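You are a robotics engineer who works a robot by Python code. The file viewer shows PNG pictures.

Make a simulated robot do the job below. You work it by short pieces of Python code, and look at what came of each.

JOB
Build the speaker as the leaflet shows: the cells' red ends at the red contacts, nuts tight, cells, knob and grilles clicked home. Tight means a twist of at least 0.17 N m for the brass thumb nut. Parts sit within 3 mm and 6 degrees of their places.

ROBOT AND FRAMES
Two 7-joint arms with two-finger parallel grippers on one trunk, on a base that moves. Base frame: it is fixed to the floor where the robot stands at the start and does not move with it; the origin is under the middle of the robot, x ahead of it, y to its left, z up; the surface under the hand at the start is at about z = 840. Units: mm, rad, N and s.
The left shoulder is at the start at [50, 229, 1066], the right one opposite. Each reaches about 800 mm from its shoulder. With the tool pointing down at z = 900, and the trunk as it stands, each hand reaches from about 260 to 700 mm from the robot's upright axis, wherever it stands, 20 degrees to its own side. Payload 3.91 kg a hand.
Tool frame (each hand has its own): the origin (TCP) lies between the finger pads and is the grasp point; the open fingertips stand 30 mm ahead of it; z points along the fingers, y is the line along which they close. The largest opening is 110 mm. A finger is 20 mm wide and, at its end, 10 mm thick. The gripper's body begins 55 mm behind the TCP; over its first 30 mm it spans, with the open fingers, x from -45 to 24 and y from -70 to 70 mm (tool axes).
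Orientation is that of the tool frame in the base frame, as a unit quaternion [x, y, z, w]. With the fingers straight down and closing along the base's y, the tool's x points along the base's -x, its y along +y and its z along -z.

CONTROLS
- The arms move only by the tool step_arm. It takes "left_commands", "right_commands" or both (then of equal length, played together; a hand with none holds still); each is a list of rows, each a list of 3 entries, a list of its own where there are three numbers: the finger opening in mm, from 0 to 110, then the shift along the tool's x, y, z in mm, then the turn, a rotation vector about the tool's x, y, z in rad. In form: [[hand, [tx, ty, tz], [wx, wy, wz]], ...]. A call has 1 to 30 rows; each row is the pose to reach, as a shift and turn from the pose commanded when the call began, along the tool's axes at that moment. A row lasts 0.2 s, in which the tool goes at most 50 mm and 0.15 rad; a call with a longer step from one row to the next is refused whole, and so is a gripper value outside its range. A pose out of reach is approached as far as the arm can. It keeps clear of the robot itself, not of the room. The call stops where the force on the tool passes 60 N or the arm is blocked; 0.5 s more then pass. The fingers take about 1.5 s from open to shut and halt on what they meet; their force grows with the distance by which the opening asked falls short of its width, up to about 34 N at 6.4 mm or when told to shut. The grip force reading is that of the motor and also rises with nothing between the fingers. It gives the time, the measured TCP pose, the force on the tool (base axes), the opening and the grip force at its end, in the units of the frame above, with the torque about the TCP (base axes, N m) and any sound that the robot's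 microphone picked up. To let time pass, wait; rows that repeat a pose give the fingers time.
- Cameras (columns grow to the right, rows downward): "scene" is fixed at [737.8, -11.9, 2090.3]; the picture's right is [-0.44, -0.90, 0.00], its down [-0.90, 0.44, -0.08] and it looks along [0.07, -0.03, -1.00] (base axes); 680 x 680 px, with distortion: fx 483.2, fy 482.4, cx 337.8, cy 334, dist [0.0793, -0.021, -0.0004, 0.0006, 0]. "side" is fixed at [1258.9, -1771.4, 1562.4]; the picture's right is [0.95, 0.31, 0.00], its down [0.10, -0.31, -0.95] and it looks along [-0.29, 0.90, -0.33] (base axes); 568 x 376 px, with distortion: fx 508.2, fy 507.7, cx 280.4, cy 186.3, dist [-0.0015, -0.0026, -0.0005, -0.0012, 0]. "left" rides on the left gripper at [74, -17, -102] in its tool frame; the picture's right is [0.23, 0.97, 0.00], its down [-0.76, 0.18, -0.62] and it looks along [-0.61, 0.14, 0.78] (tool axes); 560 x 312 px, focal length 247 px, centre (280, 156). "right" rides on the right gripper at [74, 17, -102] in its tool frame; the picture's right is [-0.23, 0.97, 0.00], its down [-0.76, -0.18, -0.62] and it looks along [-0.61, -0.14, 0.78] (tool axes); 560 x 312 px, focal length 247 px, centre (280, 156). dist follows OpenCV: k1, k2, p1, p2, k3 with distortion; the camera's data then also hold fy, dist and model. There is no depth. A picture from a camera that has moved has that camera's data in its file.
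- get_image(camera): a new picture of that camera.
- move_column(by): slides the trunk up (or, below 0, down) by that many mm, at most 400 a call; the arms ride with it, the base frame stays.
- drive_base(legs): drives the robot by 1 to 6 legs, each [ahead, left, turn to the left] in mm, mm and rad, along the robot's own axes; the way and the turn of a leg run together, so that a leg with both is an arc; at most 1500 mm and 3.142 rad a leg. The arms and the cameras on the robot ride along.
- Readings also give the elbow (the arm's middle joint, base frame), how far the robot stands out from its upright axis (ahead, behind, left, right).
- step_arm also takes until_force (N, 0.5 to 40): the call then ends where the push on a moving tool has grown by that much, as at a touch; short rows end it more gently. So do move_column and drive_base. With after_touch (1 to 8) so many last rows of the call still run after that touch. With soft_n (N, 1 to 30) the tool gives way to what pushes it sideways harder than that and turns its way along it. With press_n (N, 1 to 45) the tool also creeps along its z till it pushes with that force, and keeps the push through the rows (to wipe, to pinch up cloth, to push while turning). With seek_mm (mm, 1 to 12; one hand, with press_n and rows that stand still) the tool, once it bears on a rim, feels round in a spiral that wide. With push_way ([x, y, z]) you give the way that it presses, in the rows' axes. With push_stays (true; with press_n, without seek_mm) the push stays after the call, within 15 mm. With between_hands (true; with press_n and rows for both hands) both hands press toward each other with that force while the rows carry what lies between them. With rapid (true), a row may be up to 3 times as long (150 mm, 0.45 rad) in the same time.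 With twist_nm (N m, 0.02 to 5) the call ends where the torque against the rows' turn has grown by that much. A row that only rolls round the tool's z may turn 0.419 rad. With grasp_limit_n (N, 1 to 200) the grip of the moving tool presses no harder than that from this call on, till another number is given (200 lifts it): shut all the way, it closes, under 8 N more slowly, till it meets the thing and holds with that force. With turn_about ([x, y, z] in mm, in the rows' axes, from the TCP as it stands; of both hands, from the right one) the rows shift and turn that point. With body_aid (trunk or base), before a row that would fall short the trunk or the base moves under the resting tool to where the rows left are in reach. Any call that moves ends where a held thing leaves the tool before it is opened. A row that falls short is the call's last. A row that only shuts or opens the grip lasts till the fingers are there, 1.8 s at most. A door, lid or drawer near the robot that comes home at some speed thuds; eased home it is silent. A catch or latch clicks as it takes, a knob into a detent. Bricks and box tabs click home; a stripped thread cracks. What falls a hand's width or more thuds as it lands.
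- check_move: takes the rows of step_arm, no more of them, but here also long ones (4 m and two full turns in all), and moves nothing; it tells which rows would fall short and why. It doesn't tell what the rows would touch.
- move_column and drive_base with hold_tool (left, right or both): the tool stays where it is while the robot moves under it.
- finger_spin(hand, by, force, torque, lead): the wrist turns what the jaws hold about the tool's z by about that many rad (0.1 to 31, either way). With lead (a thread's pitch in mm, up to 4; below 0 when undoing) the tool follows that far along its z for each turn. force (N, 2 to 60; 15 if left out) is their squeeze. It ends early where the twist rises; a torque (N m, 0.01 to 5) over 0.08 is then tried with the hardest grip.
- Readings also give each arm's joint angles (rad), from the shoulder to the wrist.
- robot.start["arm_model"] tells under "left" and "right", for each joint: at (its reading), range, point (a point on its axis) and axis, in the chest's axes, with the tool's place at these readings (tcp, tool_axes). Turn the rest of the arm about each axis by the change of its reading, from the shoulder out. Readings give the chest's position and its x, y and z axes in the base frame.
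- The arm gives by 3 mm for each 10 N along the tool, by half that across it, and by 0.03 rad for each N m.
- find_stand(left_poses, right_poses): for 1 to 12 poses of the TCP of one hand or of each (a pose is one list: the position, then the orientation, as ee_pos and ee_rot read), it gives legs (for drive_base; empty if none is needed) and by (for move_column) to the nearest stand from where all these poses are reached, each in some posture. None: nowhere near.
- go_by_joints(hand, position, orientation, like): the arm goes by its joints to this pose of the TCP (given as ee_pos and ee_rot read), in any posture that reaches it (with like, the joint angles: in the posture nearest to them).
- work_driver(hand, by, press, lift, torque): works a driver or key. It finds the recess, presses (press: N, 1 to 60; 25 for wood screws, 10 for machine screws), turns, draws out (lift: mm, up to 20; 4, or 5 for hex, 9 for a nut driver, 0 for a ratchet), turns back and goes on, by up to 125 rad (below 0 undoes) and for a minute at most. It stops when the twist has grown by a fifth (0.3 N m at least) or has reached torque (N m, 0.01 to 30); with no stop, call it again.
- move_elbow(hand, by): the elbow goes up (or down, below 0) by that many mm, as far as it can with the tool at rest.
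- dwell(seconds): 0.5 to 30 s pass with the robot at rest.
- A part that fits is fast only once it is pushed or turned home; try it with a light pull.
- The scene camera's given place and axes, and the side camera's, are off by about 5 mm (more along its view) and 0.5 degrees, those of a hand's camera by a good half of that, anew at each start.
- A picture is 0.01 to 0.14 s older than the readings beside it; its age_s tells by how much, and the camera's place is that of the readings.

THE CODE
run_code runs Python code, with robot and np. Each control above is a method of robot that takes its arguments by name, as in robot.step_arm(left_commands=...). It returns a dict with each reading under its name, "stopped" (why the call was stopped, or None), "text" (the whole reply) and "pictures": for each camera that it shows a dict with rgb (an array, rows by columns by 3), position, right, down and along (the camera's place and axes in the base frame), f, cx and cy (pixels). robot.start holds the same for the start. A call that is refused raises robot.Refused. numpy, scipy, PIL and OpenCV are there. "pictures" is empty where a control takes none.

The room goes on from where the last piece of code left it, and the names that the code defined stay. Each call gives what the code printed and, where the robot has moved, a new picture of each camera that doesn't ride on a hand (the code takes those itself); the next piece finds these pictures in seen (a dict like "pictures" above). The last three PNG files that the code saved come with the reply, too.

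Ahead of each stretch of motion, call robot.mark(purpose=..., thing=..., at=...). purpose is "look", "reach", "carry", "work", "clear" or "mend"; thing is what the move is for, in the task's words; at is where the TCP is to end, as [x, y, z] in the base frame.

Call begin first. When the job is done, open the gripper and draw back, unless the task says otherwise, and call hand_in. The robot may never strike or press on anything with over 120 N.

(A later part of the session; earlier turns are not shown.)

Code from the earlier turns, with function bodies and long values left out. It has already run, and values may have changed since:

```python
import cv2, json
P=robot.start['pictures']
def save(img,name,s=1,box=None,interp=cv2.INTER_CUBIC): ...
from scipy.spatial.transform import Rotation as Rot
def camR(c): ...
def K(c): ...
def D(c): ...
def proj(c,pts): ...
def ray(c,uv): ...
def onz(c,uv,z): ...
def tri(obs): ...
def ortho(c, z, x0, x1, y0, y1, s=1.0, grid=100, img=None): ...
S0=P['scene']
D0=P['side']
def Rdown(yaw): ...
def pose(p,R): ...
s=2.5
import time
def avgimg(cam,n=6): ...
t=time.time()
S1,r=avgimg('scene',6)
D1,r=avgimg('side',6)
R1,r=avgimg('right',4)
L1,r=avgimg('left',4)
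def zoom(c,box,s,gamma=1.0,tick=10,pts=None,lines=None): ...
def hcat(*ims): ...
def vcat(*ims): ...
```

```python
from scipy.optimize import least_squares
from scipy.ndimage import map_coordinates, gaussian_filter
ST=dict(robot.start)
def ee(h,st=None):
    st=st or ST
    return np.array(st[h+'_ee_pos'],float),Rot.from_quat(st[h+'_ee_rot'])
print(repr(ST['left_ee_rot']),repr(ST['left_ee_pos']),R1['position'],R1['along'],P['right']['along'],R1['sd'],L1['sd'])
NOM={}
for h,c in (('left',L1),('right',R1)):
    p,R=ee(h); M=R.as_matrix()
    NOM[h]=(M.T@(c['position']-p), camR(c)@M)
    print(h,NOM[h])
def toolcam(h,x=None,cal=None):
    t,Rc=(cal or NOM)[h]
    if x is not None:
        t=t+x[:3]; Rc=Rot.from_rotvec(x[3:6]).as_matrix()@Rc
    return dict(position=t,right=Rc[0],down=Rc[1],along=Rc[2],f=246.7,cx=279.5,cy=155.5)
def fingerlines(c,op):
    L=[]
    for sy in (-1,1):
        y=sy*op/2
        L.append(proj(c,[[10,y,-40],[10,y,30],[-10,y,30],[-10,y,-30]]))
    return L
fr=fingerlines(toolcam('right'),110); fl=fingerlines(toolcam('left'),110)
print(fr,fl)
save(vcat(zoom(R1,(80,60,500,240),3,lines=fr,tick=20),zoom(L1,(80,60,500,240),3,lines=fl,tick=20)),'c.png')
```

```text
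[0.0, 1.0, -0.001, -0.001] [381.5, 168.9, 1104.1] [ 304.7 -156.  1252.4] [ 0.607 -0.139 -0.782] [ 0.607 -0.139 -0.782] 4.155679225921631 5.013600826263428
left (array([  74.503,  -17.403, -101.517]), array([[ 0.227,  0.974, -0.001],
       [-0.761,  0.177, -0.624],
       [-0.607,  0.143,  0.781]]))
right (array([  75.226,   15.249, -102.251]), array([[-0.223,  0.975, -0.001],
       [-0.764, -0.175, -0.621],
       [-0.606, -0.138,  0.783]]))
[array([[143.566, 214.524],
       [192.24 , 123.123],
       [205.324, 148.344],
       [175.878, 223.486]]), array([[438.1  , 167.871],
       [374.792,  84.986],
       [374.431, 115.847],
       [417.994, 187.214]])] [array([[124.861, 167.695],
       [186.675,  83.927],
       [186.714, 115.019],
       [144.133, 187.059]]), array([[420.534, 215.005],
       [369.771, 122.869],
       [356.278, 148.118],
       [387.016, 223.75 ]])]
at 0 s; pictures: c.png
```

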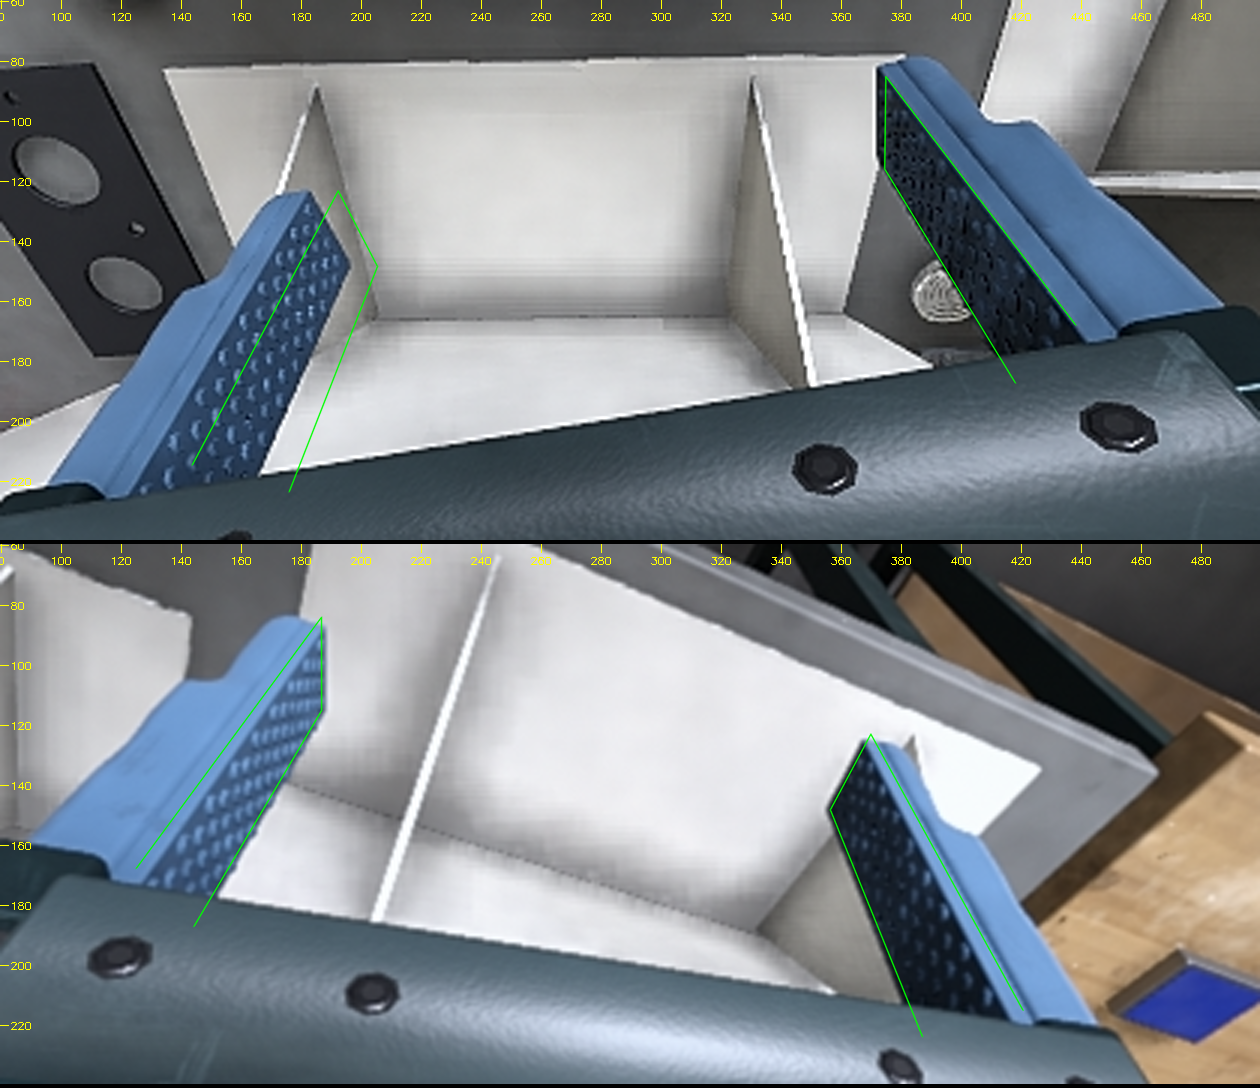

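```python
R1,r=avgimg('right',12); L1,r=avgimg('left',12)
def lin(img): return img.astype(np.float32)
def snap(img,uv,nrm,w=3.0,pol=0,sig=0.6,chan=None):
    # strongest edge along normals; returns offsets, strengths
    im=lin(img)
    if chan is not None: im=(im@np.array(chan,np.float32))[...,None]
    ts=np.arange(-w-1,w+1.01,0.125)
    U=uv[:,None,:]+ts[None,:,None]*nrm[:,None,:]
    pr=np.stack([map_coordinates(gaussian_filter(im[...,k],sig),[U[...,1],U[...,0]],order=3,mode='nearest') for k in range(im.shape[2])],-1)
    g=np.gradient(pr,ts,axis=1)
    m=np.sqrt((g**2).mean(-1)) if np.isscalar(pol) and pol==0 else g.mean(-1)*np.reshape(pol,(-1,1))
    m[:,np.abs(ts)>w]=-1
    i=m.argmax(1)
    st=m.max(1); st[np.abs(ts[i])>=w-0.13]=0
    return ts[i],st
def snapline(img,a,b,n=20,w=2.0,pol=0,chan=None):
    a=np.array(a,float);b=np.array(b,float)
    uv=a+np.linspace(0,1,n)[:,None]*(b-a); d=(b-a)/np.linalg.norm(b-a); nr=np.tile([-d[1],d[0]],(n,1))
    o,s=snap(img,uv,nr,w,pol,chan=chan); q=(uv+o[:,None]*nr)[s>2]
    vx,vy,x0,y0=cv2.fitLine(q.astype(np.float32),cv2.DIST_HUBER,0.2,0.01,0.01).ravel()
    v=np.array([vx,vy]);p0=np.array([x0,y0])
    return np.array([p0+v*((a-p0)@v),p0+v*((b-p0)@v)])
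def sh(a,b,m=3):
    a=np.array(a,float);b=np.array(b,float);d=(b-a)/np.linalg.norm(b-a);return a+m*d,b-m*d
man={'right':{-1:[(124,223),(182.8,123.3),(196.5,148),(166,217)],1:[(442,172),(371.7,82),(371.7,112),(414,176)]},
     'left':{-1:[(127,172),(188,87),(188,115),(152.5,176)],1:[(418,218),(367,124.8),(355,148),(380,212)]}}
FE={}
for h,c in (('right',R1),('left',L1)):
    FE[h]={}
    for sy in (-1,1):
        m=man[h][sy]
        FE[h][sy]=[snapline(c['rgb'],*sh(m[i],m[i+1]),n=30,w=2.5) for i in range(3)]
def blob(img,uv,r=13):
    u,v=map(int,uv); p=cv2.resize(img[v-r:v+r+1,u-r-3:u+r+4],None,fx=8,fy=8,interpolation=cv2.INTER_CUBIC)
    return p
scr={'right':[(86,254),(155,244),(355,216),(453,202)],'left':[(120,197),(204,209),(380,235),(443,244)]}
save(vcat(*[hcat(*[zoom(c,(u-17,v-14,u+18,v+15),9,tick=5) for u,v in scr[h]]) for h,c in (('right',R1),('left',L1))]),'b.png')
save(vcat(zoom(R1,(80,60,500,240),3,lines=FE['right'][1]+FE['right'][-1],tick=20),zoom(L1,(80,60,500,240),3,lines=FE['left'][1]+FE['left'][-1],tick=20)),'c.png')
```

```text
at 0 s; pictures: b.png, c.png
```

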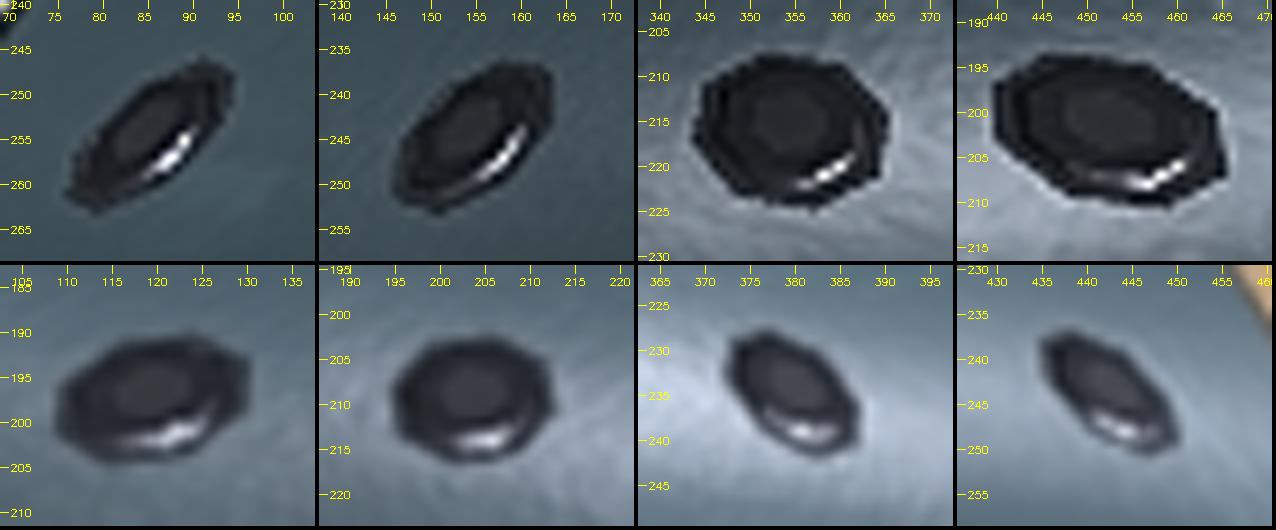

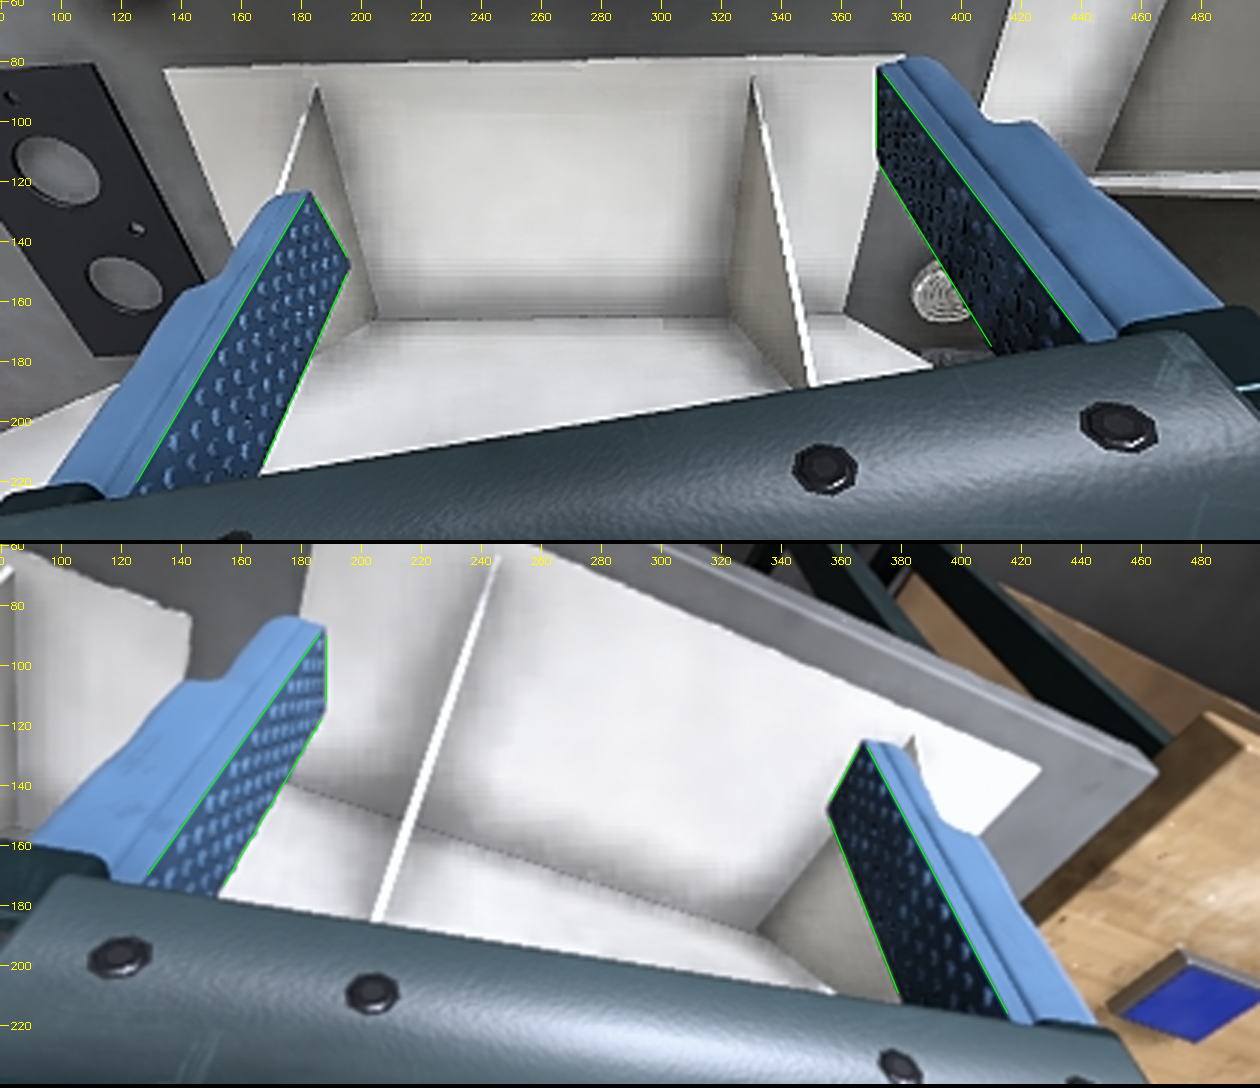

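```python
def nomcam(sg):
    a=np.radians(13)*sg; t=np.radians(38.5)
    rad=np.array([np.cos(a),np.sin(a),0]); right=np.array([-np.sin(a),np.cos(a),0])
    along=-rad*np.sin(t)+np.array([0,0,np.cos(t)]); down=np.cross(along,right)
    return np.array([74,17.1*sg,-102.]),np.array([right,down,along])
NOM={'left':nomcam(-1),'right':nomcam(1)}
def screw(img,uv):
    u,v=uv; p=cv2.resize(img[v-14:v+15,u-17:u+18],None,fx=8,fy=8,interpolation=cv2.INTER_CUBIC)[...,1].astype(np.float32)
    bg=np.median(np.r_[p[0],p[-1],p[:,0],p[:,-1]]); m=(p<(bg+np.percentile(p,5))/2).astype(np.uint8)
    cs,_=cv2.findContours(m,cv2.RETR_EXTERNAL,cv2.CHAIN_APPROX_NONE)
    cs=[c for c in cs if cv2.pointPolygonTest(cv2.convexHull(c),(140,116),False)>0]
    M=cv2.moments(cv2.convexHull(max(cs,key=cv2.contourArea)))
    return np.array([u-17+(M['m10']/M['m00']+.5)/8-.5,v-14+(M['m01']/M['m00']+.5)/8-.5])
SC={h:np.array([screw(c['rgb'],uv) for uv in scr[h]]) for h,c in (('right',R1),('left',L1))}
BE={'right':snapline(R1['rgb'],(172,217),(330,190.5),40,2.5),'left':snapline(L1['rgb'],(158,177.5),(345,208),40,2.5)}
print(SC,BE)
def ldist(c,A,B,pts):
    a,b=proj(c,[A,B]); d=(b-a)/np.linalg.norm(b-a); return (pts-a)@np.array([-d[1],d[0]])
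def selfres(h,c,g):
    w,zt,o,sx,sz,sa,sb,bx,w2=g; r=[]
    for sy in (-1,1):
        y=sy*o/2; E=FE[h][sy]
        r+=list(ldist(c,[w2,y,-40],[w,y,zt],E[0])/0.3)+list(ldist(c,[w,y,zt],[-w,y,zt],E[1])/0.3)+list(ldist(c,[-w,y,zt],[-w2,y,-40],E[2])/0.3)
    r+=list((proj(c,[[sx,-sa,sz],[sx,-sb,sz],[sx,sb,sz],[sx,sa,sz]])-SC[h]).ravel()/0.25)
    r+=list(ldist(c,[bx,-50,-55],[bx,50,-55],BE[h])/0.25)
    return r
def gprior(g): return [(g[0]-10)/0.7,(g[1]-30)/0.5,(g[2]-110)/0.4,(g[3]-24)/3,(g[7]-24)/3,(g[8]-g[0])/0.2]
def res(x):
    r=[]
    for i,h in enumerate(('left','right')):
        xi=x[6*i:6*i+6]; r+=selfres(h,toolcam(h,xi),x[12:]); r+=list(xi[:3]/2.5)+list(xi[3:]/0.005)
    return np.array(r+gprior(x[12:]))
x0=np.r_[np.zeros(12),10,30,110,24,-62,50,32,24,10]
s=least_squares(res,x0); print(s.x,s.cost); print(np.sqrt(np.diag(np.linalg.inv(s.jac.T@s.jac)))); print(s.fun)
XC={'left':s.x[:6].copy(),'right':s.x[6:12].copy()}; G=s.x[12:].copy()
```

```text
{'right': array([[ 85.338, 254.746],
       [154.793, 244.757],
       [354.453, 215.949],
       [452.35 , 201.928]]), 'left': array([[119.408, 197.314],
       [203.549, 209.379],
       [379.714, 234.605],
       [442.34 , 243.484]])} {'right': array([[171.99 , 216.934],
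       [330.198, 191.742]]), 'left': array([[157.886, 178.232],
       [345.082, 207.472]])}
[  2.67    0.198  -2.241   0.      0.002   0.     -3.506   1.678   4.155  -0.001   0.003  -0.005   9.582  29.93  110.072  22.967 -63.081  45.141
  24.767  23.139   9.501] 9.018539701569066
[0.331 0.206 0.664 0.002 0.001 0.001 0.311 0.212 0.646 0.002 0.001 0.001 0.097 0.475 0.381 0.297 0.596 0.276 0.159 0.591 0.087]
[ 0.596 -0.238 -0.555 -0.243  0.532  0.593 -0.079 -0.406 -0.858 -0.616 -0.408  0.199  0.51   0.056 -0.269 -0.05  -0.447  0.068  0.591  0.621  0.398
  0.035  1.068  0.079 -0.896  0.087  0.344  0.023 -0.077  0.282 -0.05  -0.084 -0.091 -0.41   0.348  0.811  0.291  0.699  1.246 -0.702 -0.133 -0.07
  0.191 -0.179  0.24  -0.    -0.078 -0.28  -0.47   0.042 -1.402  0.671  1.662 -0.19   0.596 -1.071 -0.598 -0.14   0.181 -0.344 -0.287 -0.404]
at 0 s; pictures: none, as the robot has not moved
```

```python
AM=robot.start['arm_model']
def fk(h,q,full=False):
    m=AM[h]; Rm=np.eye(3); t=np.zeros(3); pts=[]
    for i in range(7):
        p=np.array(m['point'][i]); a=np.array(m['axis'][i]); a=a/np.linalg.norm(a)
        pts.append(Rm@p+t)
        Ri=Rot.from_rotvec(a*(q[i]-m['at'][i])).as_matrix()
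        t=Rm@(p-Ri@p)+t; Rm=Rm@Ri
    P_=Rm@np.array(m['tcp'])+t; R_=Rm@np.array(m['tool_axes']).T
    return (P_,R_,np.array(pts)) if full else (P_,R_)
def fkw(h,st=None):
    st=st or ST; C=np.array(st['chest axes']).T; p,R=fk(h,st[h+'_joint angles'])
    return np.array(st['chest position'])+C@p, Rot.from_matrix(C@R)
def posefromcam(h,c):
    t,Rc=NOM[h]; M=camR(c).T@Rc
    return np.array(c['position'])-M@t,Rot.from_matrix(M)
def mkcam(h,p,R,x=None):
    tc=toolcam(h,XC[h] if x is None else x); M=R.as_matrix()
    return dict(position=p+M@tc['position'],right=M@tc['right'],down=M@tc['down'],along=M@tc['along'],f=246.7,cx=279.5,cy=155.5)
SHOTS=[]
def wrap(h,c,verbose=True):
    p,R=ee(h); p2,R2=posefromcam(h,c); p3,R3=fkw(h)
    if verbose: print(h,'ee',p,'cam-ee',p2-p,(R2*R.inv()).as_rotvec(),'fk-ee',p3-p,(R3*R.inv()).as_rotvec())
    o=mkcam(h,p,R); o.update(rgb=c['rgb'],h=h,p=p,R=R,st=dict(ST),alt=(p2,R2,p3,R3)); SHOTS.append(o); return o
def shot(h,n=6,verbose=False):
    c,_=avgimg(h,n); return wrap(h,c,verbose)
r0=wrap('right',R1); l0=wrap('left',L1)
for n,a,b,d in [('grille',(110.2,39.5),(554.8,445),(141.5,231.3)),('c1',(47.5,85.3),(601.7,402.7),(125,255.5)),('c2',(111.3,178.5),(572.4,319),(182.5,271.5)),('h2',(121.5,154.2),(559.4,349.3),(177,258.7))]:
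    print(n,tri([(r0,a),(S1,b)]),tri([(r0,a),(D1,d)]),onz(r0,a,850 if n=='grille' else 844))
for uv in [(47.5,85.3),(110.3,80.7),(111.3,178.5),(98.3,116.5),(121.3,154.3),(83.5,91.7),(125,135.7),(134,83),(381,77.5)]: print(uv,onz(r0,uv,844))
print('leaf top',tri([(r0,(28,228)),(S1,(595,410))]))
for uv in [(352,545),(375,530),(405,565),(430,500),(455,492),(440,555)]: print(uv,onz(S1,uv,200))
```

```text
right ee [ 380.1 -171.4 1150.3] cam-ee [-1.315 -1.578  0.142] [0.001 0.001 0.002] fk-ee [-0.545  0.246 -0.392] [-0.001  0.004  0.001]
left ee [ 381.5  168.9 1104.1] cam-ee [-0.383  0.013 -0.341] [ 0.001 -0.002  0.003] fk-ee [-0.22   0.164  0.192] [0.001 0.    0.001]
grille (array([ 342.135, -416.067,  856.395]), [array([0.3, 0.1]), array([0.2, 0.1])]) (array([ 336.571, -417.979,  859.757]), [array([-4.5, -3. ]), array([1.8, 0.3])]) [ 342.437 -420.774  850.   ]
c1 (array([ 381.529, -572.254,  846.486]), [array([0.7, 0.2]), array([0.4, 0.2])]) (array([ 375.885, -574.109,  849.759]), [array([-4.4, -1.9]), array([1.9, 0.4])]) [ 381.431 -575.736  844.   ]
c2 (array([ 598.17 , -609.46 ,  844.884]), [array([ 0.6, -0. ]), array([0.5, 0.1])]) (array([ 590.302, -607.705,  849.606]), [array([-2.1, -1.1]), array([ 1.7, -0.2])]) [ 598.489 -611.786  844.   ]
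h2 (array([ 543.35 , -545.288,  843.14 ]), [array([0.8, 0. ]), array([0.6, 0.1])]) (array([ 535.531, -542.108,  850.078]), [array([-1.9, -1.1]), array([ 1.3, -0.1])]) [ 542.403 -546.034  844.   ]
(47.5, 85.3) [ 381.431 -575.736  844.   ]
(110.3, 80.7) [ 399.336 -466.518  844.   ]
(111.3, 178.5) [ 598.489 -611.786  844.   ]
(98.3, 116.5) [ 453.922 -532.555  844.   ]
(121.3, 154.3) [ 542.539 -546.604  844.   ]
(83.5, 91.7) [ 405.651 -524.395  844.   ]
(125, 135.7) [ 503.284 -510.614  844.   ]
(134, 83) [ 412.206 -430.093  844.   ]
(381, 77.5) [500.134 -22.837 844.   ]
leaf top (array([ 449.901, -435.972, 1105.506]), [array([-1.2,  0.1]), array([-0.5, -0.2])])
(352, 545) [133.787 222.797 200.   ]
(375, 530) [144.26  121.372 200.   ]
(405, 565) [-14.648  76.245 200.   ]
(430, 500) [ 151.785 -114.255  200.   ]
(455, 492) [ 137.493 -212.542  200.   ]
(440, 555) [-38.924 -57.13  200.   ]
at 0 s; pictures: none, as the robot has not moved
```

```python
from scipy.interpolate import BSpline
LOG=[]
def upd(r,show=True,hs=('left','right')):
    for k,v in r.items():
        if k not in('pictures',): ST[k]=v
    LOG.append({k:v for k,v in r.items() if k!='pictures'})
    if show:
        known=('left_','right_','trunk','robot x','stands out','chest','time_s')
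        extra=[l for l in r['text'].split('\n') if not l.startswith(known)]
        print('t=%.1f'%r['time_s'],'stopped:',r['stopped'],'|',' ; '.join(extra))
        for h in hs:
            p,R=est(h)
            print('  ',h,np.round(p,1),'yaw %.1f'%np.degrees(yawof(R)),'zax',np.round(R.as_matrix()[:2,2],3),'F',r[h+'_force'],'T',r[h+'_ft_torque'],'op',r[h+'_opening'],'gf',r[h+'_grip_force'],'\n      q',r[h+'_joint angles'],'elb',r[h+'_elbow'])
    return r
def yawof(R):
    x=R.as_matrix()[:,0]; return np.arctan2(x[1],x[0])   # heading of the tool's x (camera side)
def RX(a): return Rdown(a-np.pi)   # tool down, tool x along heading a
def est(h):
    p,R=ee(h); return p,R
def drive(legs,**k):
    r=upd(robot.drive_base(legs=[list(map(float,l)) for l in legs],**k)); print('  base',r['robot x, y, heading'],'out',r['stands out'],'chest',r['chest position']); return r
def mark(purpose,thing,at): robot.mark(purpose=purpose,thing=thing,at=[float(round(a,1)) for a in at])
def prof(n,a=0.3):
    t=np.linspace(0,1,1001); v=np.minimum(1,np.minimum(t,1-t)/a); v=np.sin(v*np.pi/2); s=np.cumsum(v); s=(s-s[0])/(s[-1]-s[0])
    return np.interp(np.arange(1,n+1)/n,t,s)
def curve(pts):
    pts=np.array(pts,float); k=min(2,len(pts)-1); m=len(pts)
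    kn=np.r_[np.zeros(k),np.linspace(0,1,m-k+1),np.ones(k)]
    C=BSpline(kn,pts,k)(np.linspace(0,1,400)); d=np.r_[0,np.cumsum(np.linalg.norm(np.diff(C,axis=0),axis=1))]
    if d[-1]<1e-6: return lambda s:np.tile(pts[0],(len(s),1))
    return lambda s:np.stack([np.interp(s,d/d[-1],C[:,i]) for i in range(3)],1)
def win(s,w): return np.clip((s-w[0])/(w[1]-w[0]),0,1)
OP={'left':110.,'right':110.}
def rows_for(h,n,to=None,via=(),R=None,turn=None,op=None,rw=(0,1),ow=(0,0.8),a=0.3):
    p0,R0=est(h); s=prof(n,a)
    Pts=curve([p0,*via,p0 if to is None else to])(s)
    if R is None: dy=0.; tilt=np.zeros(3)
    else:
        dy=(yawof(R)-yawof(R0)+np.pi)%(2*np.pi)-np.pi
        if turn is not None: dy+=2*np.pi*np.round((turn-dy)/(2*np.pi))
        tilt=(R*(Rot.from_euler('z',dy)*R0).inv()).as_rotvec()
    o1=OP[h] if op is None else op
    rows=[]; prev=np.zeros(3)
    for i in range(n):
        f=win(s[i],rw); Ri=Rot.from_rotvec(tilt*f)*Rot.from_euler('z',dy*f)*R0
        rv=(R0.inv()*Ri).as_rotvec(); nr=np.linalg.norm(rv)
        if nr>1e-6:
            alt=rv*(1-2*np.pi/nr)
            if np.linalg.norm(alt-prev)<np.linalg.norm(rv-prev): rv=alt
        prev=rv
        o=o1 if s[i]>=ow[0] else OP[h]
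        rows.append([float(o),[float(x) for x in R0.inv().apply(Pts[i]-p0)],[float(x) for x in rv]])
    return rows
def okrows(rows,v,w):
    T=np.array([[0,0,0]]+[r[1] for r in rows]); W=np.array([[0,0,0]]+[r[2] for r in rows])
    return np.linalg.norm(np.diff(T,axis=0),axis=1).max()<=v and np.linalg.norm(np.diff(W,axis=0),axis=1).max()<=w
def go(left=None,right=None,v=40,w=0.145,nmin=2,check=False,**k):
    spec={h:s for h,s in (('left',left),('right',right)) if s is not None}
    for n in range(nmin,31):
        rows={h:rows_for(h,n,**s) for h,s in spec.items()}
        if all(okrows(r,v,w) for r in rows.values()): break
    else: raise ValueError('too long')
    args={h+'_commands':r for h,r in rows.items()}
    if check:
        r=robot.check_move(**args); print(n,'rows:',r['text']); return r
    r=robot.step_arm(**args,**k)
    for h in rows: OP[h]=rows[h][-1][0]
    return upd(r,hs=tuple(rows))
def step(h,rows,show=True,**k):
    rows=[[float(o),[float(x) for x in t],[float(x) for x in w_]] for o,t,w_ in rows]
    r=robot.step_arm(**{h+'_commands':rows},**k); OP[h]=rows[-1][0]
    return upd(r,show,hs=(h,))
Z3=[0,0,0]
def rel(h,d,rv=Z3,n=3,op=None,hold=0,**k):
    o=OP[h] if op is None else op
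    rows=[[o,np.array(d)*s,np.array(rv)*s] for s in prof(n)]
    return step(h,rows+[rows[-1]]*hold,**k)
mark('reach','grille',[342,-417,874])
r=drive([[-20,-450,0]])
print(r.keys(), list(r['pictures']))
go(left=dict(to=[342,-417,945],via=[[342,-410,1060]],R=RX(np.pi),op=80),right=dict(to=[380,-660,1150],R=RX(np.radians(135)),op=62),check=True)
```

```text
t=4.5 stopped: None | 
   left [ 361.7 -282.5 1103.4] yaw 180.0 zax [-0.002  0.   ] F [0.3, 0.6, 0.2] T [0.0, 0.02, -0.02] op 110.2 gf 0.0 
      q [1.93, 0.712, -1.258, 1.817, 2.009, -2.011, 1.25] elb [256.9, -36.9, 1158.6]
   right [ 359.7 -621.3 1149.9] yaw 180.0 zax [0.002 0.002] F [0.3, 0.2, -1.0] T [0.0, 0.01, -0.01] op 109.8 gf 0.0 
      q [2.133, 0.691, -1.395, 1.702, -1.023, 2.011, -1.965] elb [242.3, -864.7, 1201.0]
  base [-20.4, -452.7, -0.001] out [426.0, 295.0, 484.0, 478.0] chest [-18.6, -449.8, 1065.5]
dict_keys(['stopped', 'text', 'time_s', 'left_ee_pos', 'left_ee_rot', 'left_force', 'left_ft_torque', 'left_opening', 'left_grip_force', 'left_joint angles', 'left_elbow', 'right_ee_pos', 'right_ee_rot', 'right_force', 'right_ft_torque', 'right_opening', 'right_grip_force', 'right_joint angles', 'right_elbow', 'trunk travel left (down, up)', 'robot x, y, heading', 'stands out', 'chest position', 'chest axes', 'pictures']) []
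8 rows: every row is in reach
at 4 s; pictures: scene, side
```

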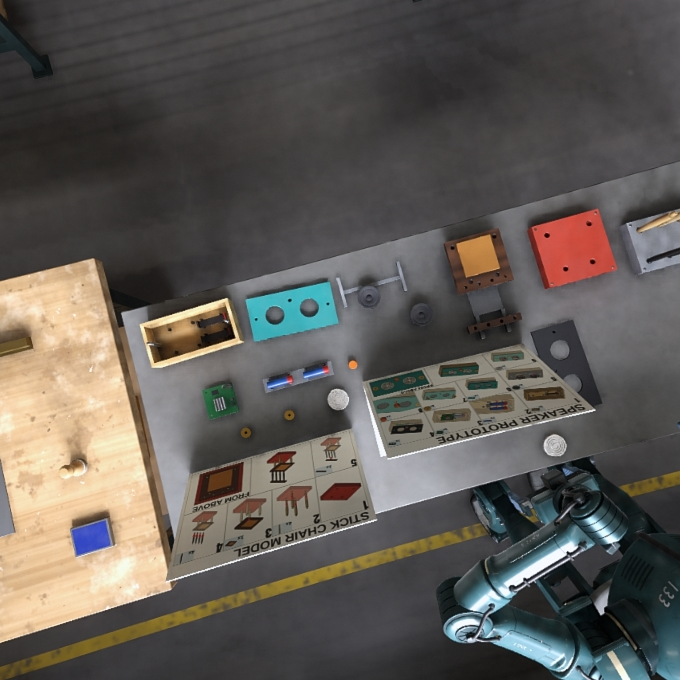

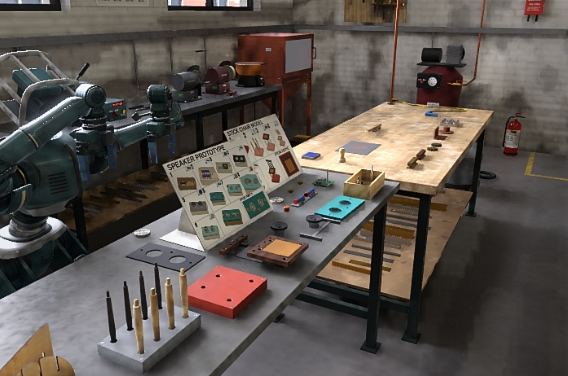

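```python
l1=shot('left',verbose=True); r1=shot('right',verbose=True)
r=go(left=dict(to=[342,-417,925],via=[[342,-415,1060]],R=RX(np.pi),op=80),right=dict(to=[380,-660,1150],R=RX(np.radians(135)),op=62))
print(list(r['pictures']))
l2=shot('left',verbose=True); r2=shot('right',verbose=True)
save(vcat(l1['rgb'],r1['rgb']),'a.png',2)
save(vcat(l2['rgb'],r2['rgb']),'b.png',2)
```

```text
left ee [ 361.7 -282.5 1103.4] cam-ee [0.604 0.824 1.341] [-0.    -0.003  0.003] fk-ee [0.449 1.661 0.288] [-0.001  0.     0.001]
right ee [ 359.7 -621.3 1149.9] cam-ee [ 0.813 -1.126  0.587] [-0.001  0.001 -0.002] fk-ee [ 1.001  0.232 -0.665] [-0.003  0.004  0.   ]
t=6.4 stopped: None | left joints allow a turn about the tool's z of: [4.538, -2.094] ; right joints allow a turn about the tool's z of: [4.712, -1.571]
   left [ 340.7 -418.3  926.1] yaw 180.0 zax [-0.002  0.   ] F [0.5, 0.7, 0.2] T [0.02, 0.01, 0.04] op 80.2 gf 0.0 
      q [1.806, 0.405, -1.651, 1.972, 1.777, -1.499, 1.552] elb [316.5, -117.0, 1134.0]
   right [ 380.3 -660.7 1149.5] yaw 134.9 zax [0. 0.] F [-0.7, 1.2, -0.1] T [0.01, 0.02, -0.01] op 62.3 gf 0.0 
      q [2.421, 0.745, -1.829, 1.642, -0.929, 1.859, -1.443] elb [195.1, -875.0, 1243.9]
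[]
left ee [ 340.7 -418.3  926.1] cam-ee [-0.856  1.442 -0.41 ] [ 0.001 -0.003  0.003] fk-ee [ 0.957  2.459 -1.557] [-0.001 -0.     0.002]
right ee [ 380.3 -660.7 1149.5] cam-ee [ 0.006 -1.711  1.43 ] [ 0.001  0.001 -0.002] fk-ee [1.165 0.964 0.049] [-0.  0.  0.]
at 6 s; pictures: scene, side, a.png, b.png
```

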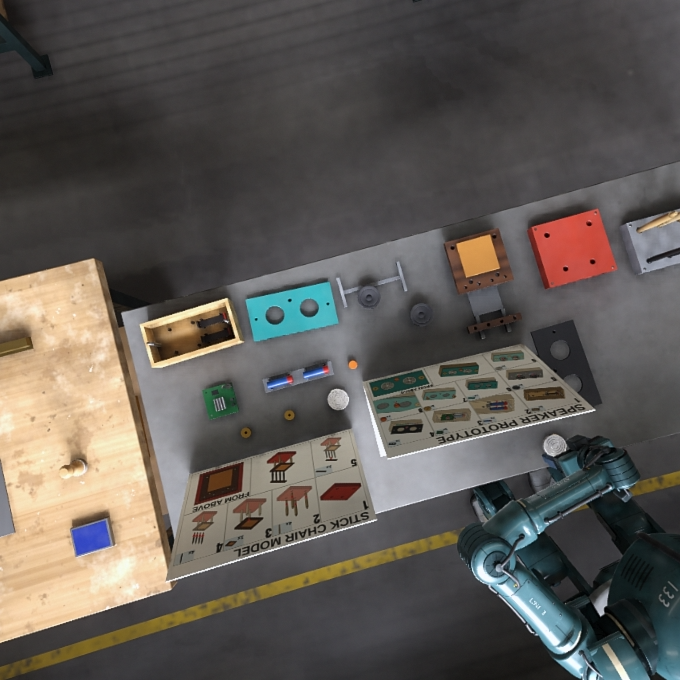

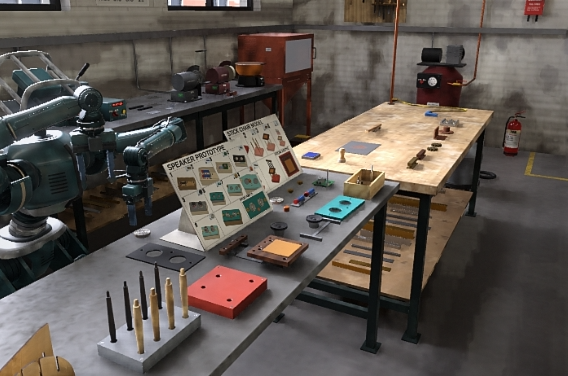

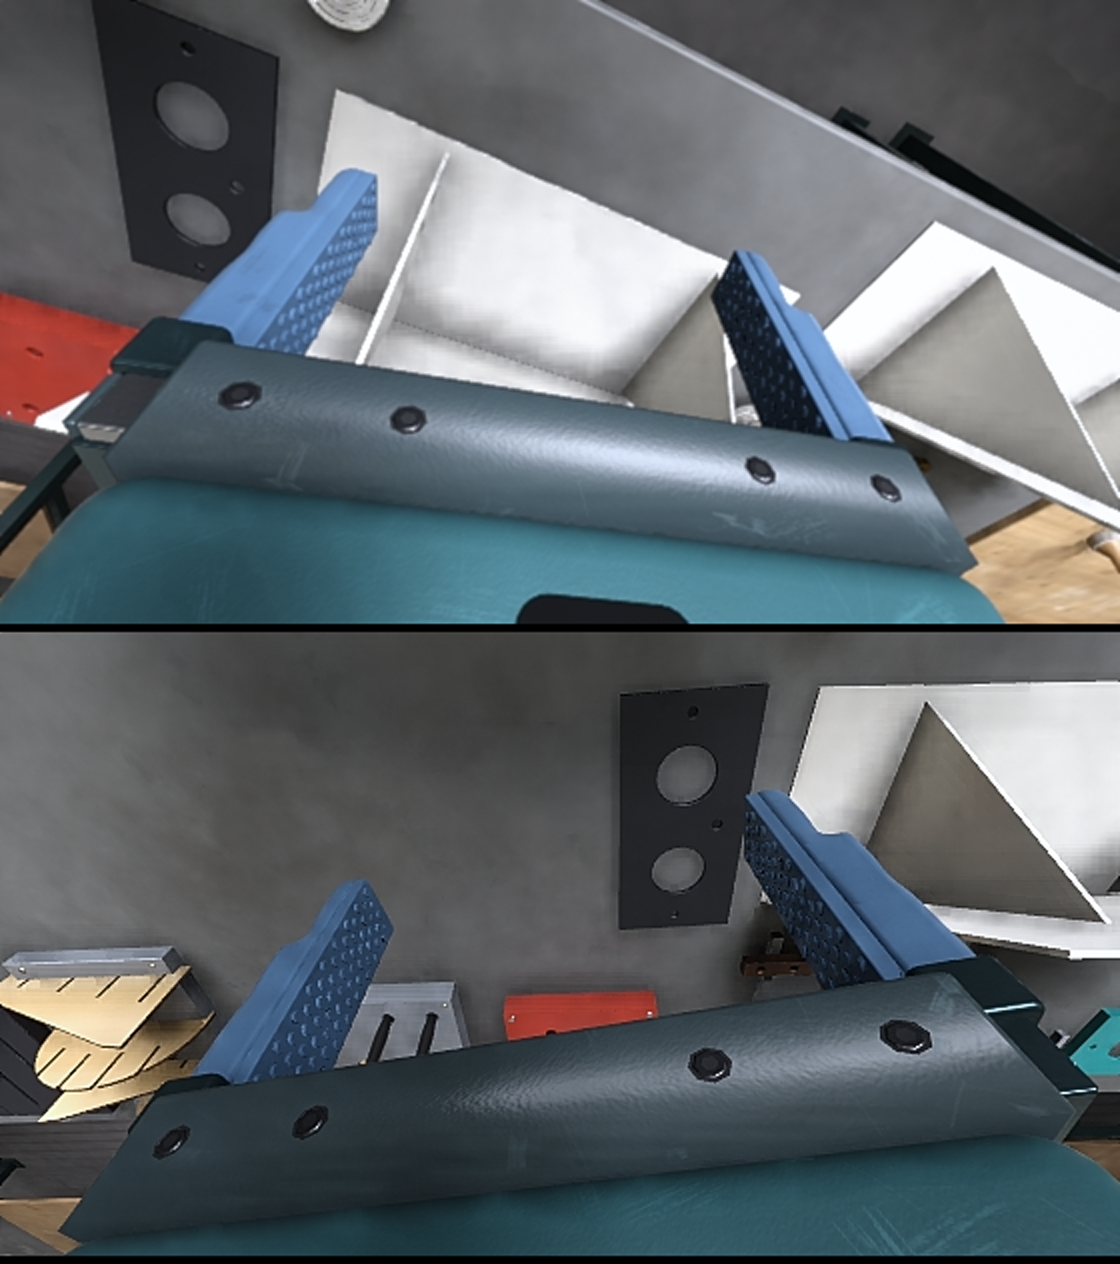

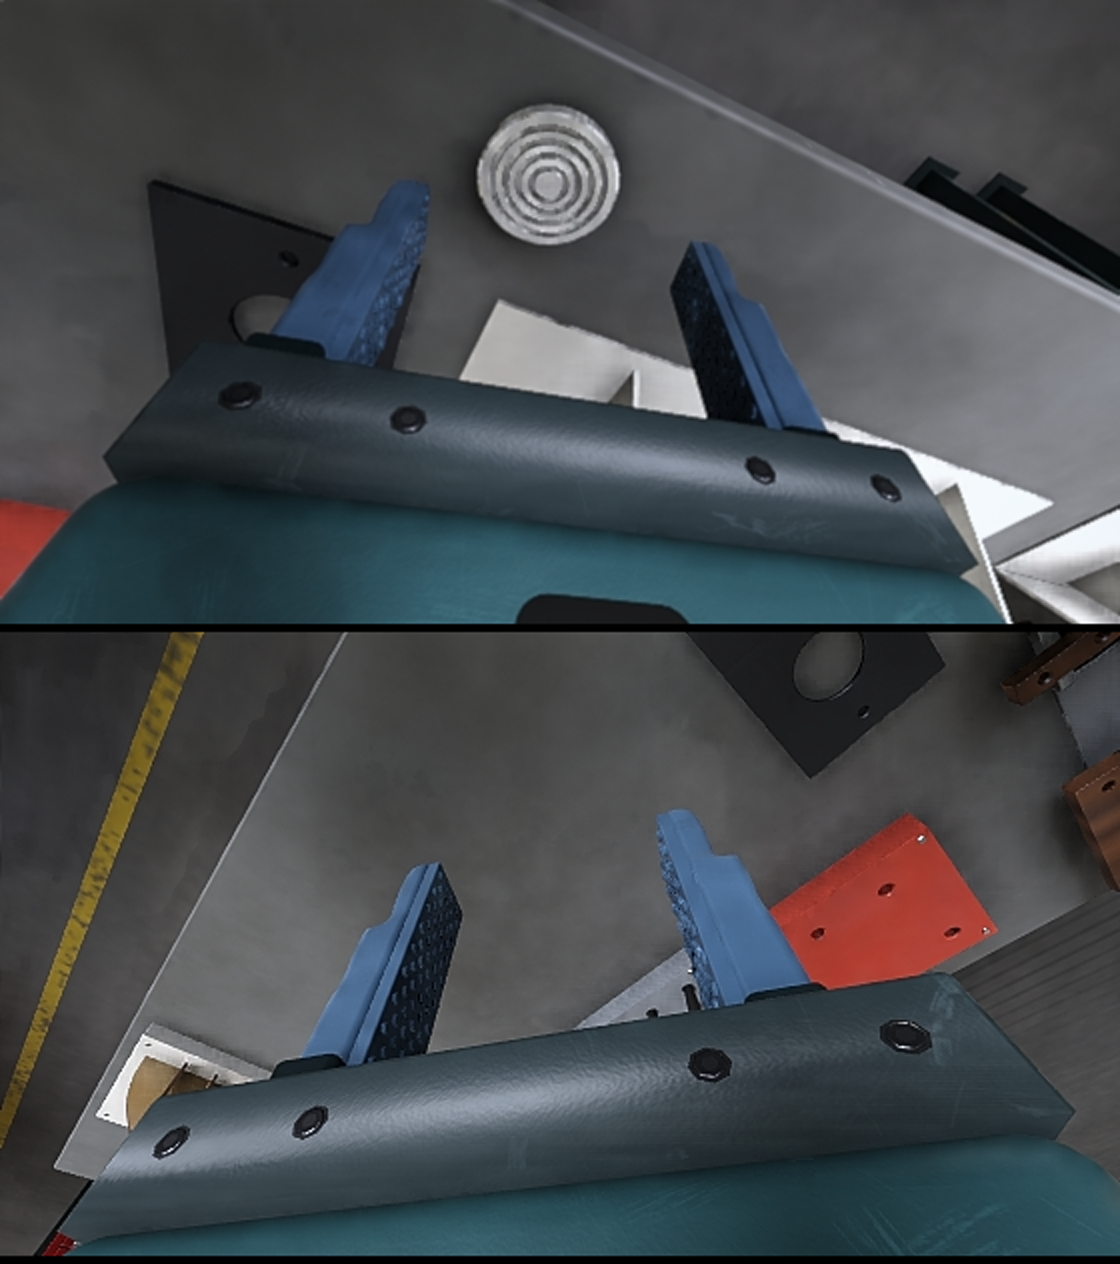

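```python
def circ(c3,r,n=72,a0=0,a1=2*np.pi):
    a=np.linspace(a0,a1,n); return np.stack([c3[0]+r*np.cos(a),c3[1]+r*np.sin(a),np.full(n,c3[2])],1)
def onzs(c,uv,z):
    p=cv2.undistortPoints(np.array(uv,float).reshape(-1,1,2),K(c),D(c))[:,0]
    d=np.c_[p,np.ones(len(p))]@camR(c); o=np.array(c['position'],float)
    return o+d*((z-o[2])/d[:,2])[:,None]
def fitcirc(c,c3,r,pol=0,ws=(5,2.5,1.5),arc=(0,360),chan=None,fixr=False,minst=1.5,keep=None):
    c3=np.array(c3,float)
    for w in ws:
        a0,a1=np.radians(arc)
        uv=proj(c,circ(c3,r,90,a0,a1)); t=proj(c,circ(c3,r,90,a0+.01,a1+.01))-uv; t/=np.linalg.norm(t,axis=1)[:,None]
        nr=np.c_[t[:,1],-t[:,0]]; nr*=np.sign(((proj(c,circ(c3,r*1.05,90,a0,a1))-uv)*nr).sum(1))[:,None]
        o,s=snap(c['rgb'],uv,nr,w,pol,chan=chan); ok=(s>minst)&(uv[:,0]>2)&(uv[:,1]>2)&(uv[:,0]<c['rgb'].shape[1]-3)&(uv[:,1]<c['rgb'].shape[0]-3)
        if keep is not None: ok&=keep(uv)
        q=(uv+o[:,None]*nr)[ok]; W=onzs(c,q,c3[2])
        f=least_squares(lambda x:np.hypot(W[:,0]-x[0],W[:,1]-x[1])-(r if fixr else x[2]),[c3[0],c3[1],r],loss='cauchy',f_scale=0.3)
        c3[:2]=f.x[:2]; r=r if fixr else f.x[2]
    return dict(c=c3,r=r,q=q,mad=np.median(np.abs(f.fun)),L=proj(c,circ(c3,r)))
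def pf(f): print('  c',np.round(f['c'],2),'r %.2f n %d mad %.2f'%(f['r'],len(f['q']),f['mad']))
for z in (846,850,854):
    f=fitcirc(l2,onz(l2,(274,89),z),28,pol=-1); pf(f)
    f1=fitcirc(l1,[341,-417,z],28,pol=-1); pf(f1)
    f0=fitcirc(r0,onz(r0,(110,39.5),z),28,pol=-1); pf(f0)
print('bench corner',onz(r2,(27.5,268),840),onz(r2,(173,0),840),'red',onz(r2,(30,303),0),onz(r2,(30,303),400),'line',onz(r2,(2,250),0),onz(r2,(93,0),0),onz(r2,(0,311),0), onz(r1,(5,268),0))
save(zoom(l2,(225,40,325,140),8,lines=[f['L']]),'a.png')
```

```text
c [ 344.74 -421.43  846.  ] r 27.75 n 83 mad 0.13
  c [ 342.1  -422.36  846.  ] r 27.54 n 31 mad 0.13
  c [ 343.2  -424.16  846.  ] r 27.28 n 84 mad 0.21
  c [ 342.99 -421.73  850.  ] r 27.15 n 83 mad 0.13
  c [ 341.43 -420.99  850.  ] r 27.24 n 31 mad 0.11
  c [ 342.88 -421.47  850.  ] r 27.01 n 84 mad 0.21
  c [ 341.24 -422.03  854.  ] r 26.55 n 83 mad 0.12
  c [ 340.85 -419.62  854.  ] r 26.92 n 31 mad 0.15
  c [ 342.54 -418.77  854.  ] r 26.74 n 84 mad 0.21
bench corner [   52.147 -1710.671   840.   ] [ 239.911 -713.321  840.   ] red [ -538.946 -5005.863     0.   ] [ -255.841 -3592.181   400.   ] line [ -744.454 -3734.518     0.   ] [ -267.636 -1131.919     0.   ] [ -871.388 -5501.93      0.   ] [ 2020.687 -3851.373     0.   ]
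at 6 s; pictures: a.png
```

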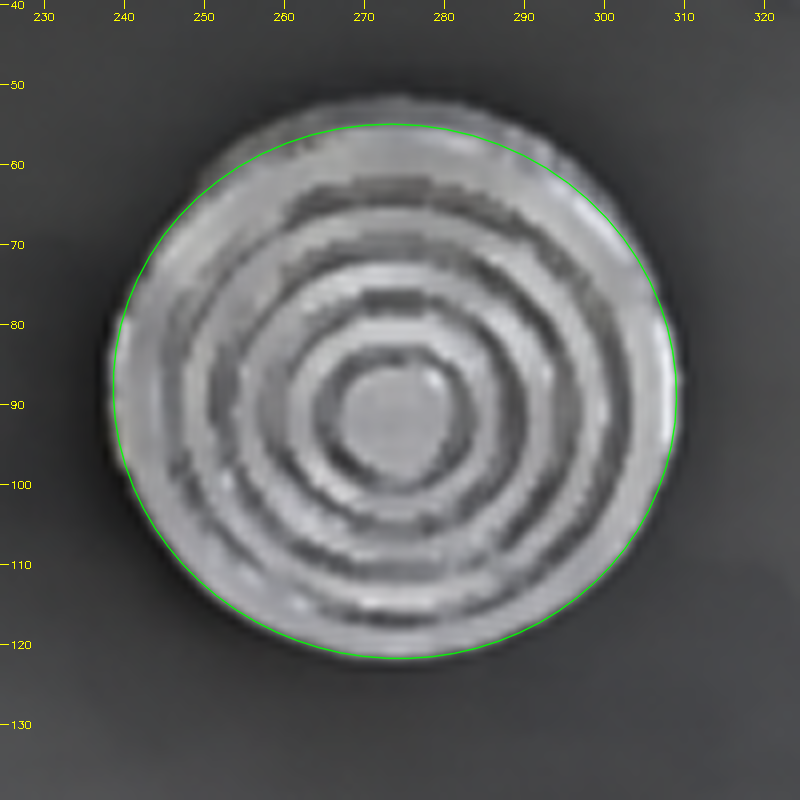

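```python
r=go(left=dict(to=[342.6,-421.7,873.5],via=[[342.6,-421.7,905]],R=RX(np.pi)),v=25,nmin=4)
r=step('left',[[40,Z3,Z3]],grasp_limit_n=20)
l3=shot('left',verbose=True)
save(l3['rgb'],'a.png',2)
```

```text
t=7.7 stopped: None | left joints allow a turn about the tool's z of: [4.538, -1.396]
   left [ 344.3 -420.4  882.1] yaw -179.9 zax [0.002 0.024] F [-0.2, 1.3, 21.6] T [1.06, 0.08, 0.0] op 80.5 gf 1.1 
      q [1.731, 0.37, -1.716, 1.957, 1.674, -1.459, 1.567] elb [324.8, -127.3, 1108.0]
t=9.5 stopped: None | left joints allow a turn about the tool's z of: [4.538, -1.396]
   left [ 343.6 -417.2  883.4] yaw 180.0 zax [0.01  0.022] F [1.3, 7.5, 22.1] T [0.77, 0.06, -0.02] op 41.7 gf 3.6 
      q [1.731, 0.38, -1.714, 1.963, 1.67, -1.459, 1.566] elb [323.5, -125.4, 1110.0]
left ee [ 343.6 -417.2  883.4] cam-ee [-0.152 -0.746 -0.654] [0.001 0.002 0.001] fk-ee [ 0.565 -0.381 -0.528] [-0.001  0.001  0.001]
at 10 s; pictures: scene, side, a.png
```

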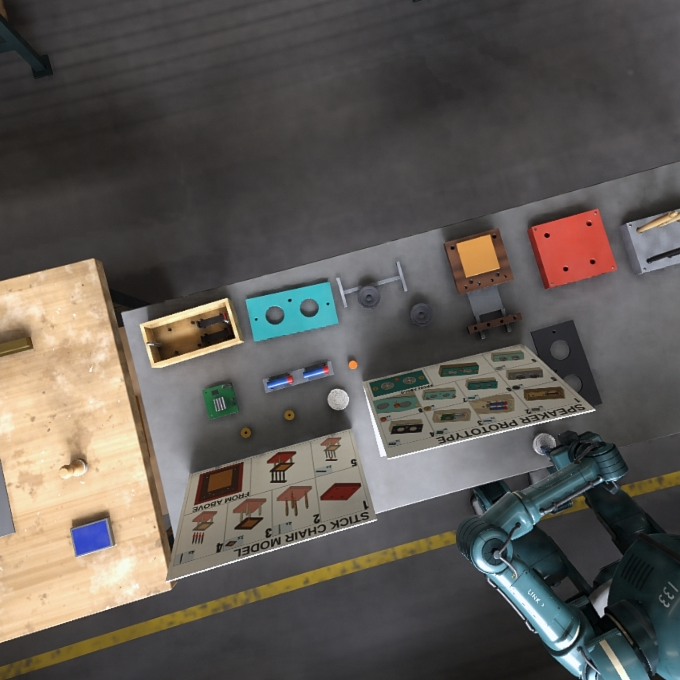

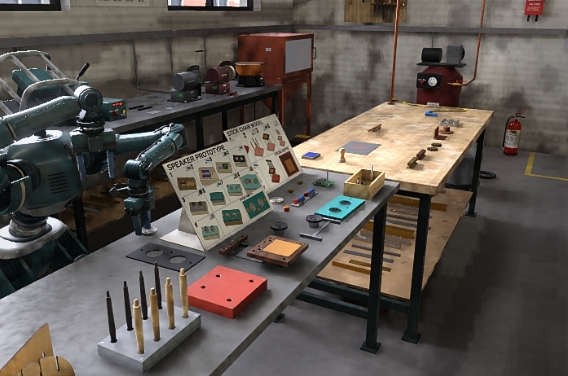

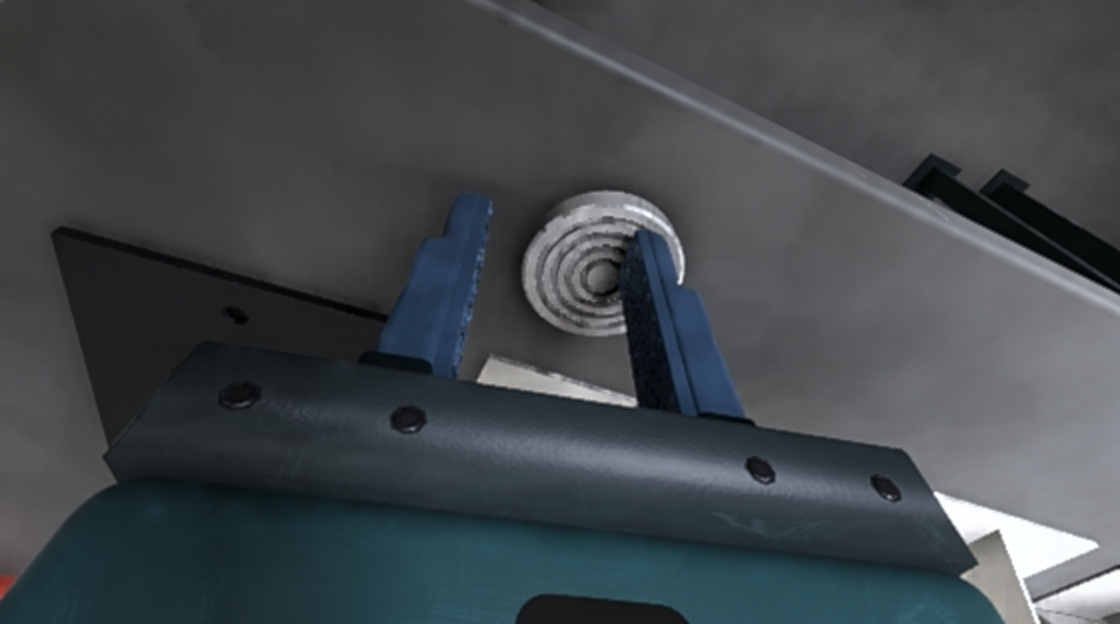

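```python
keep=dict(ST); ST.update(l2['st']); OPk=dict(OP); OP['left']=80
print(np.round([np.r_[a,b,c] for a,b,c in rows_for('left',4,to=[342.6,-421.7,873.5],via=[[342.6,-421.7,905]],R=RX(np.pi))],3))
ST.update(keep); OP.update(OPk)
f=fitcirc(l3,onz(l3,(301,138),851.5),27,pol=-1,ws=(3,2,1.5),keep=lambda uv:uv[:,0]<305,fixr=True); pf(f)
save(hcat(zoom(l3,(240,80,360,180),6,lines=[f['L']]),zoom(seen['scene'],(520,410,590,470),8),),'a.png')
print(LOG[-2]['text'])
```

```text
[[80.    -0.743 -1.296  9.475  0.    -0.     0.   ]
 [80.    -1.564 -2.705 26.24   0.    -0.001  0.   ]
 [80.    -1.94  -3.318 43.069  0.    -0.002  0.   ]
 [80.    -2.005 -3.4   52.596  0.    -0.002  0.   ]]
  c [ 355.21 -398.61  851.5 ] r 27.00 n 43 mad 0.07
time_s: 7.7
left_ee_pos: [344.3, -420.4, 882.1]
left_ee_rot: [-0.001, 1.0, 0.012, 0.001]
left_force: [-0.2, 1.3, 21.6]
left_ft_torque: [1.06, 0.08, 0.0]
left_opening: 80.5
left_grip_force: 1.1
left_joint angles: [1.731, 0.37, -1.716, 1.957, 1.674, -1.459, 1.567]
left_elbow: [324.8, -127.3, 1108.0]
right_ee_pos: [380.0, -661.4, 1148.9]
right_ee_rot: [0.382, 0.924, 0.0, 0.0]
right_force: [-0.6, -0.9, 0.5]
right_ft_torque: [0.0, 0.01, 0.01]
right_opening: 62.3
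right_grip_force: 0.0
right_joint angles: [2.419, 0.745, -1.829, 1.644, -0.929, 1.857, -1.443]
right_elbow: [195.1, -875.0, 1243.9]
left joints allow a turn about the tool's z of: [4.538, -1.396]
trunk travel left (down, up): [-286.0, 217.0]
robot x, y, heading: [-20.4, -452.7, -0.001]
stands out: [455.0, 295.0, 379.0, 494.0]
chest position: [-20.9, -450.4, 1066.1]
chest axes: [[1.0, 0.0009, 0.0013], [-0.0009, 1.0, 0.0002], [-0.0013, -0.0002, 1.0]]
at 10 s; pictures: a.png
```

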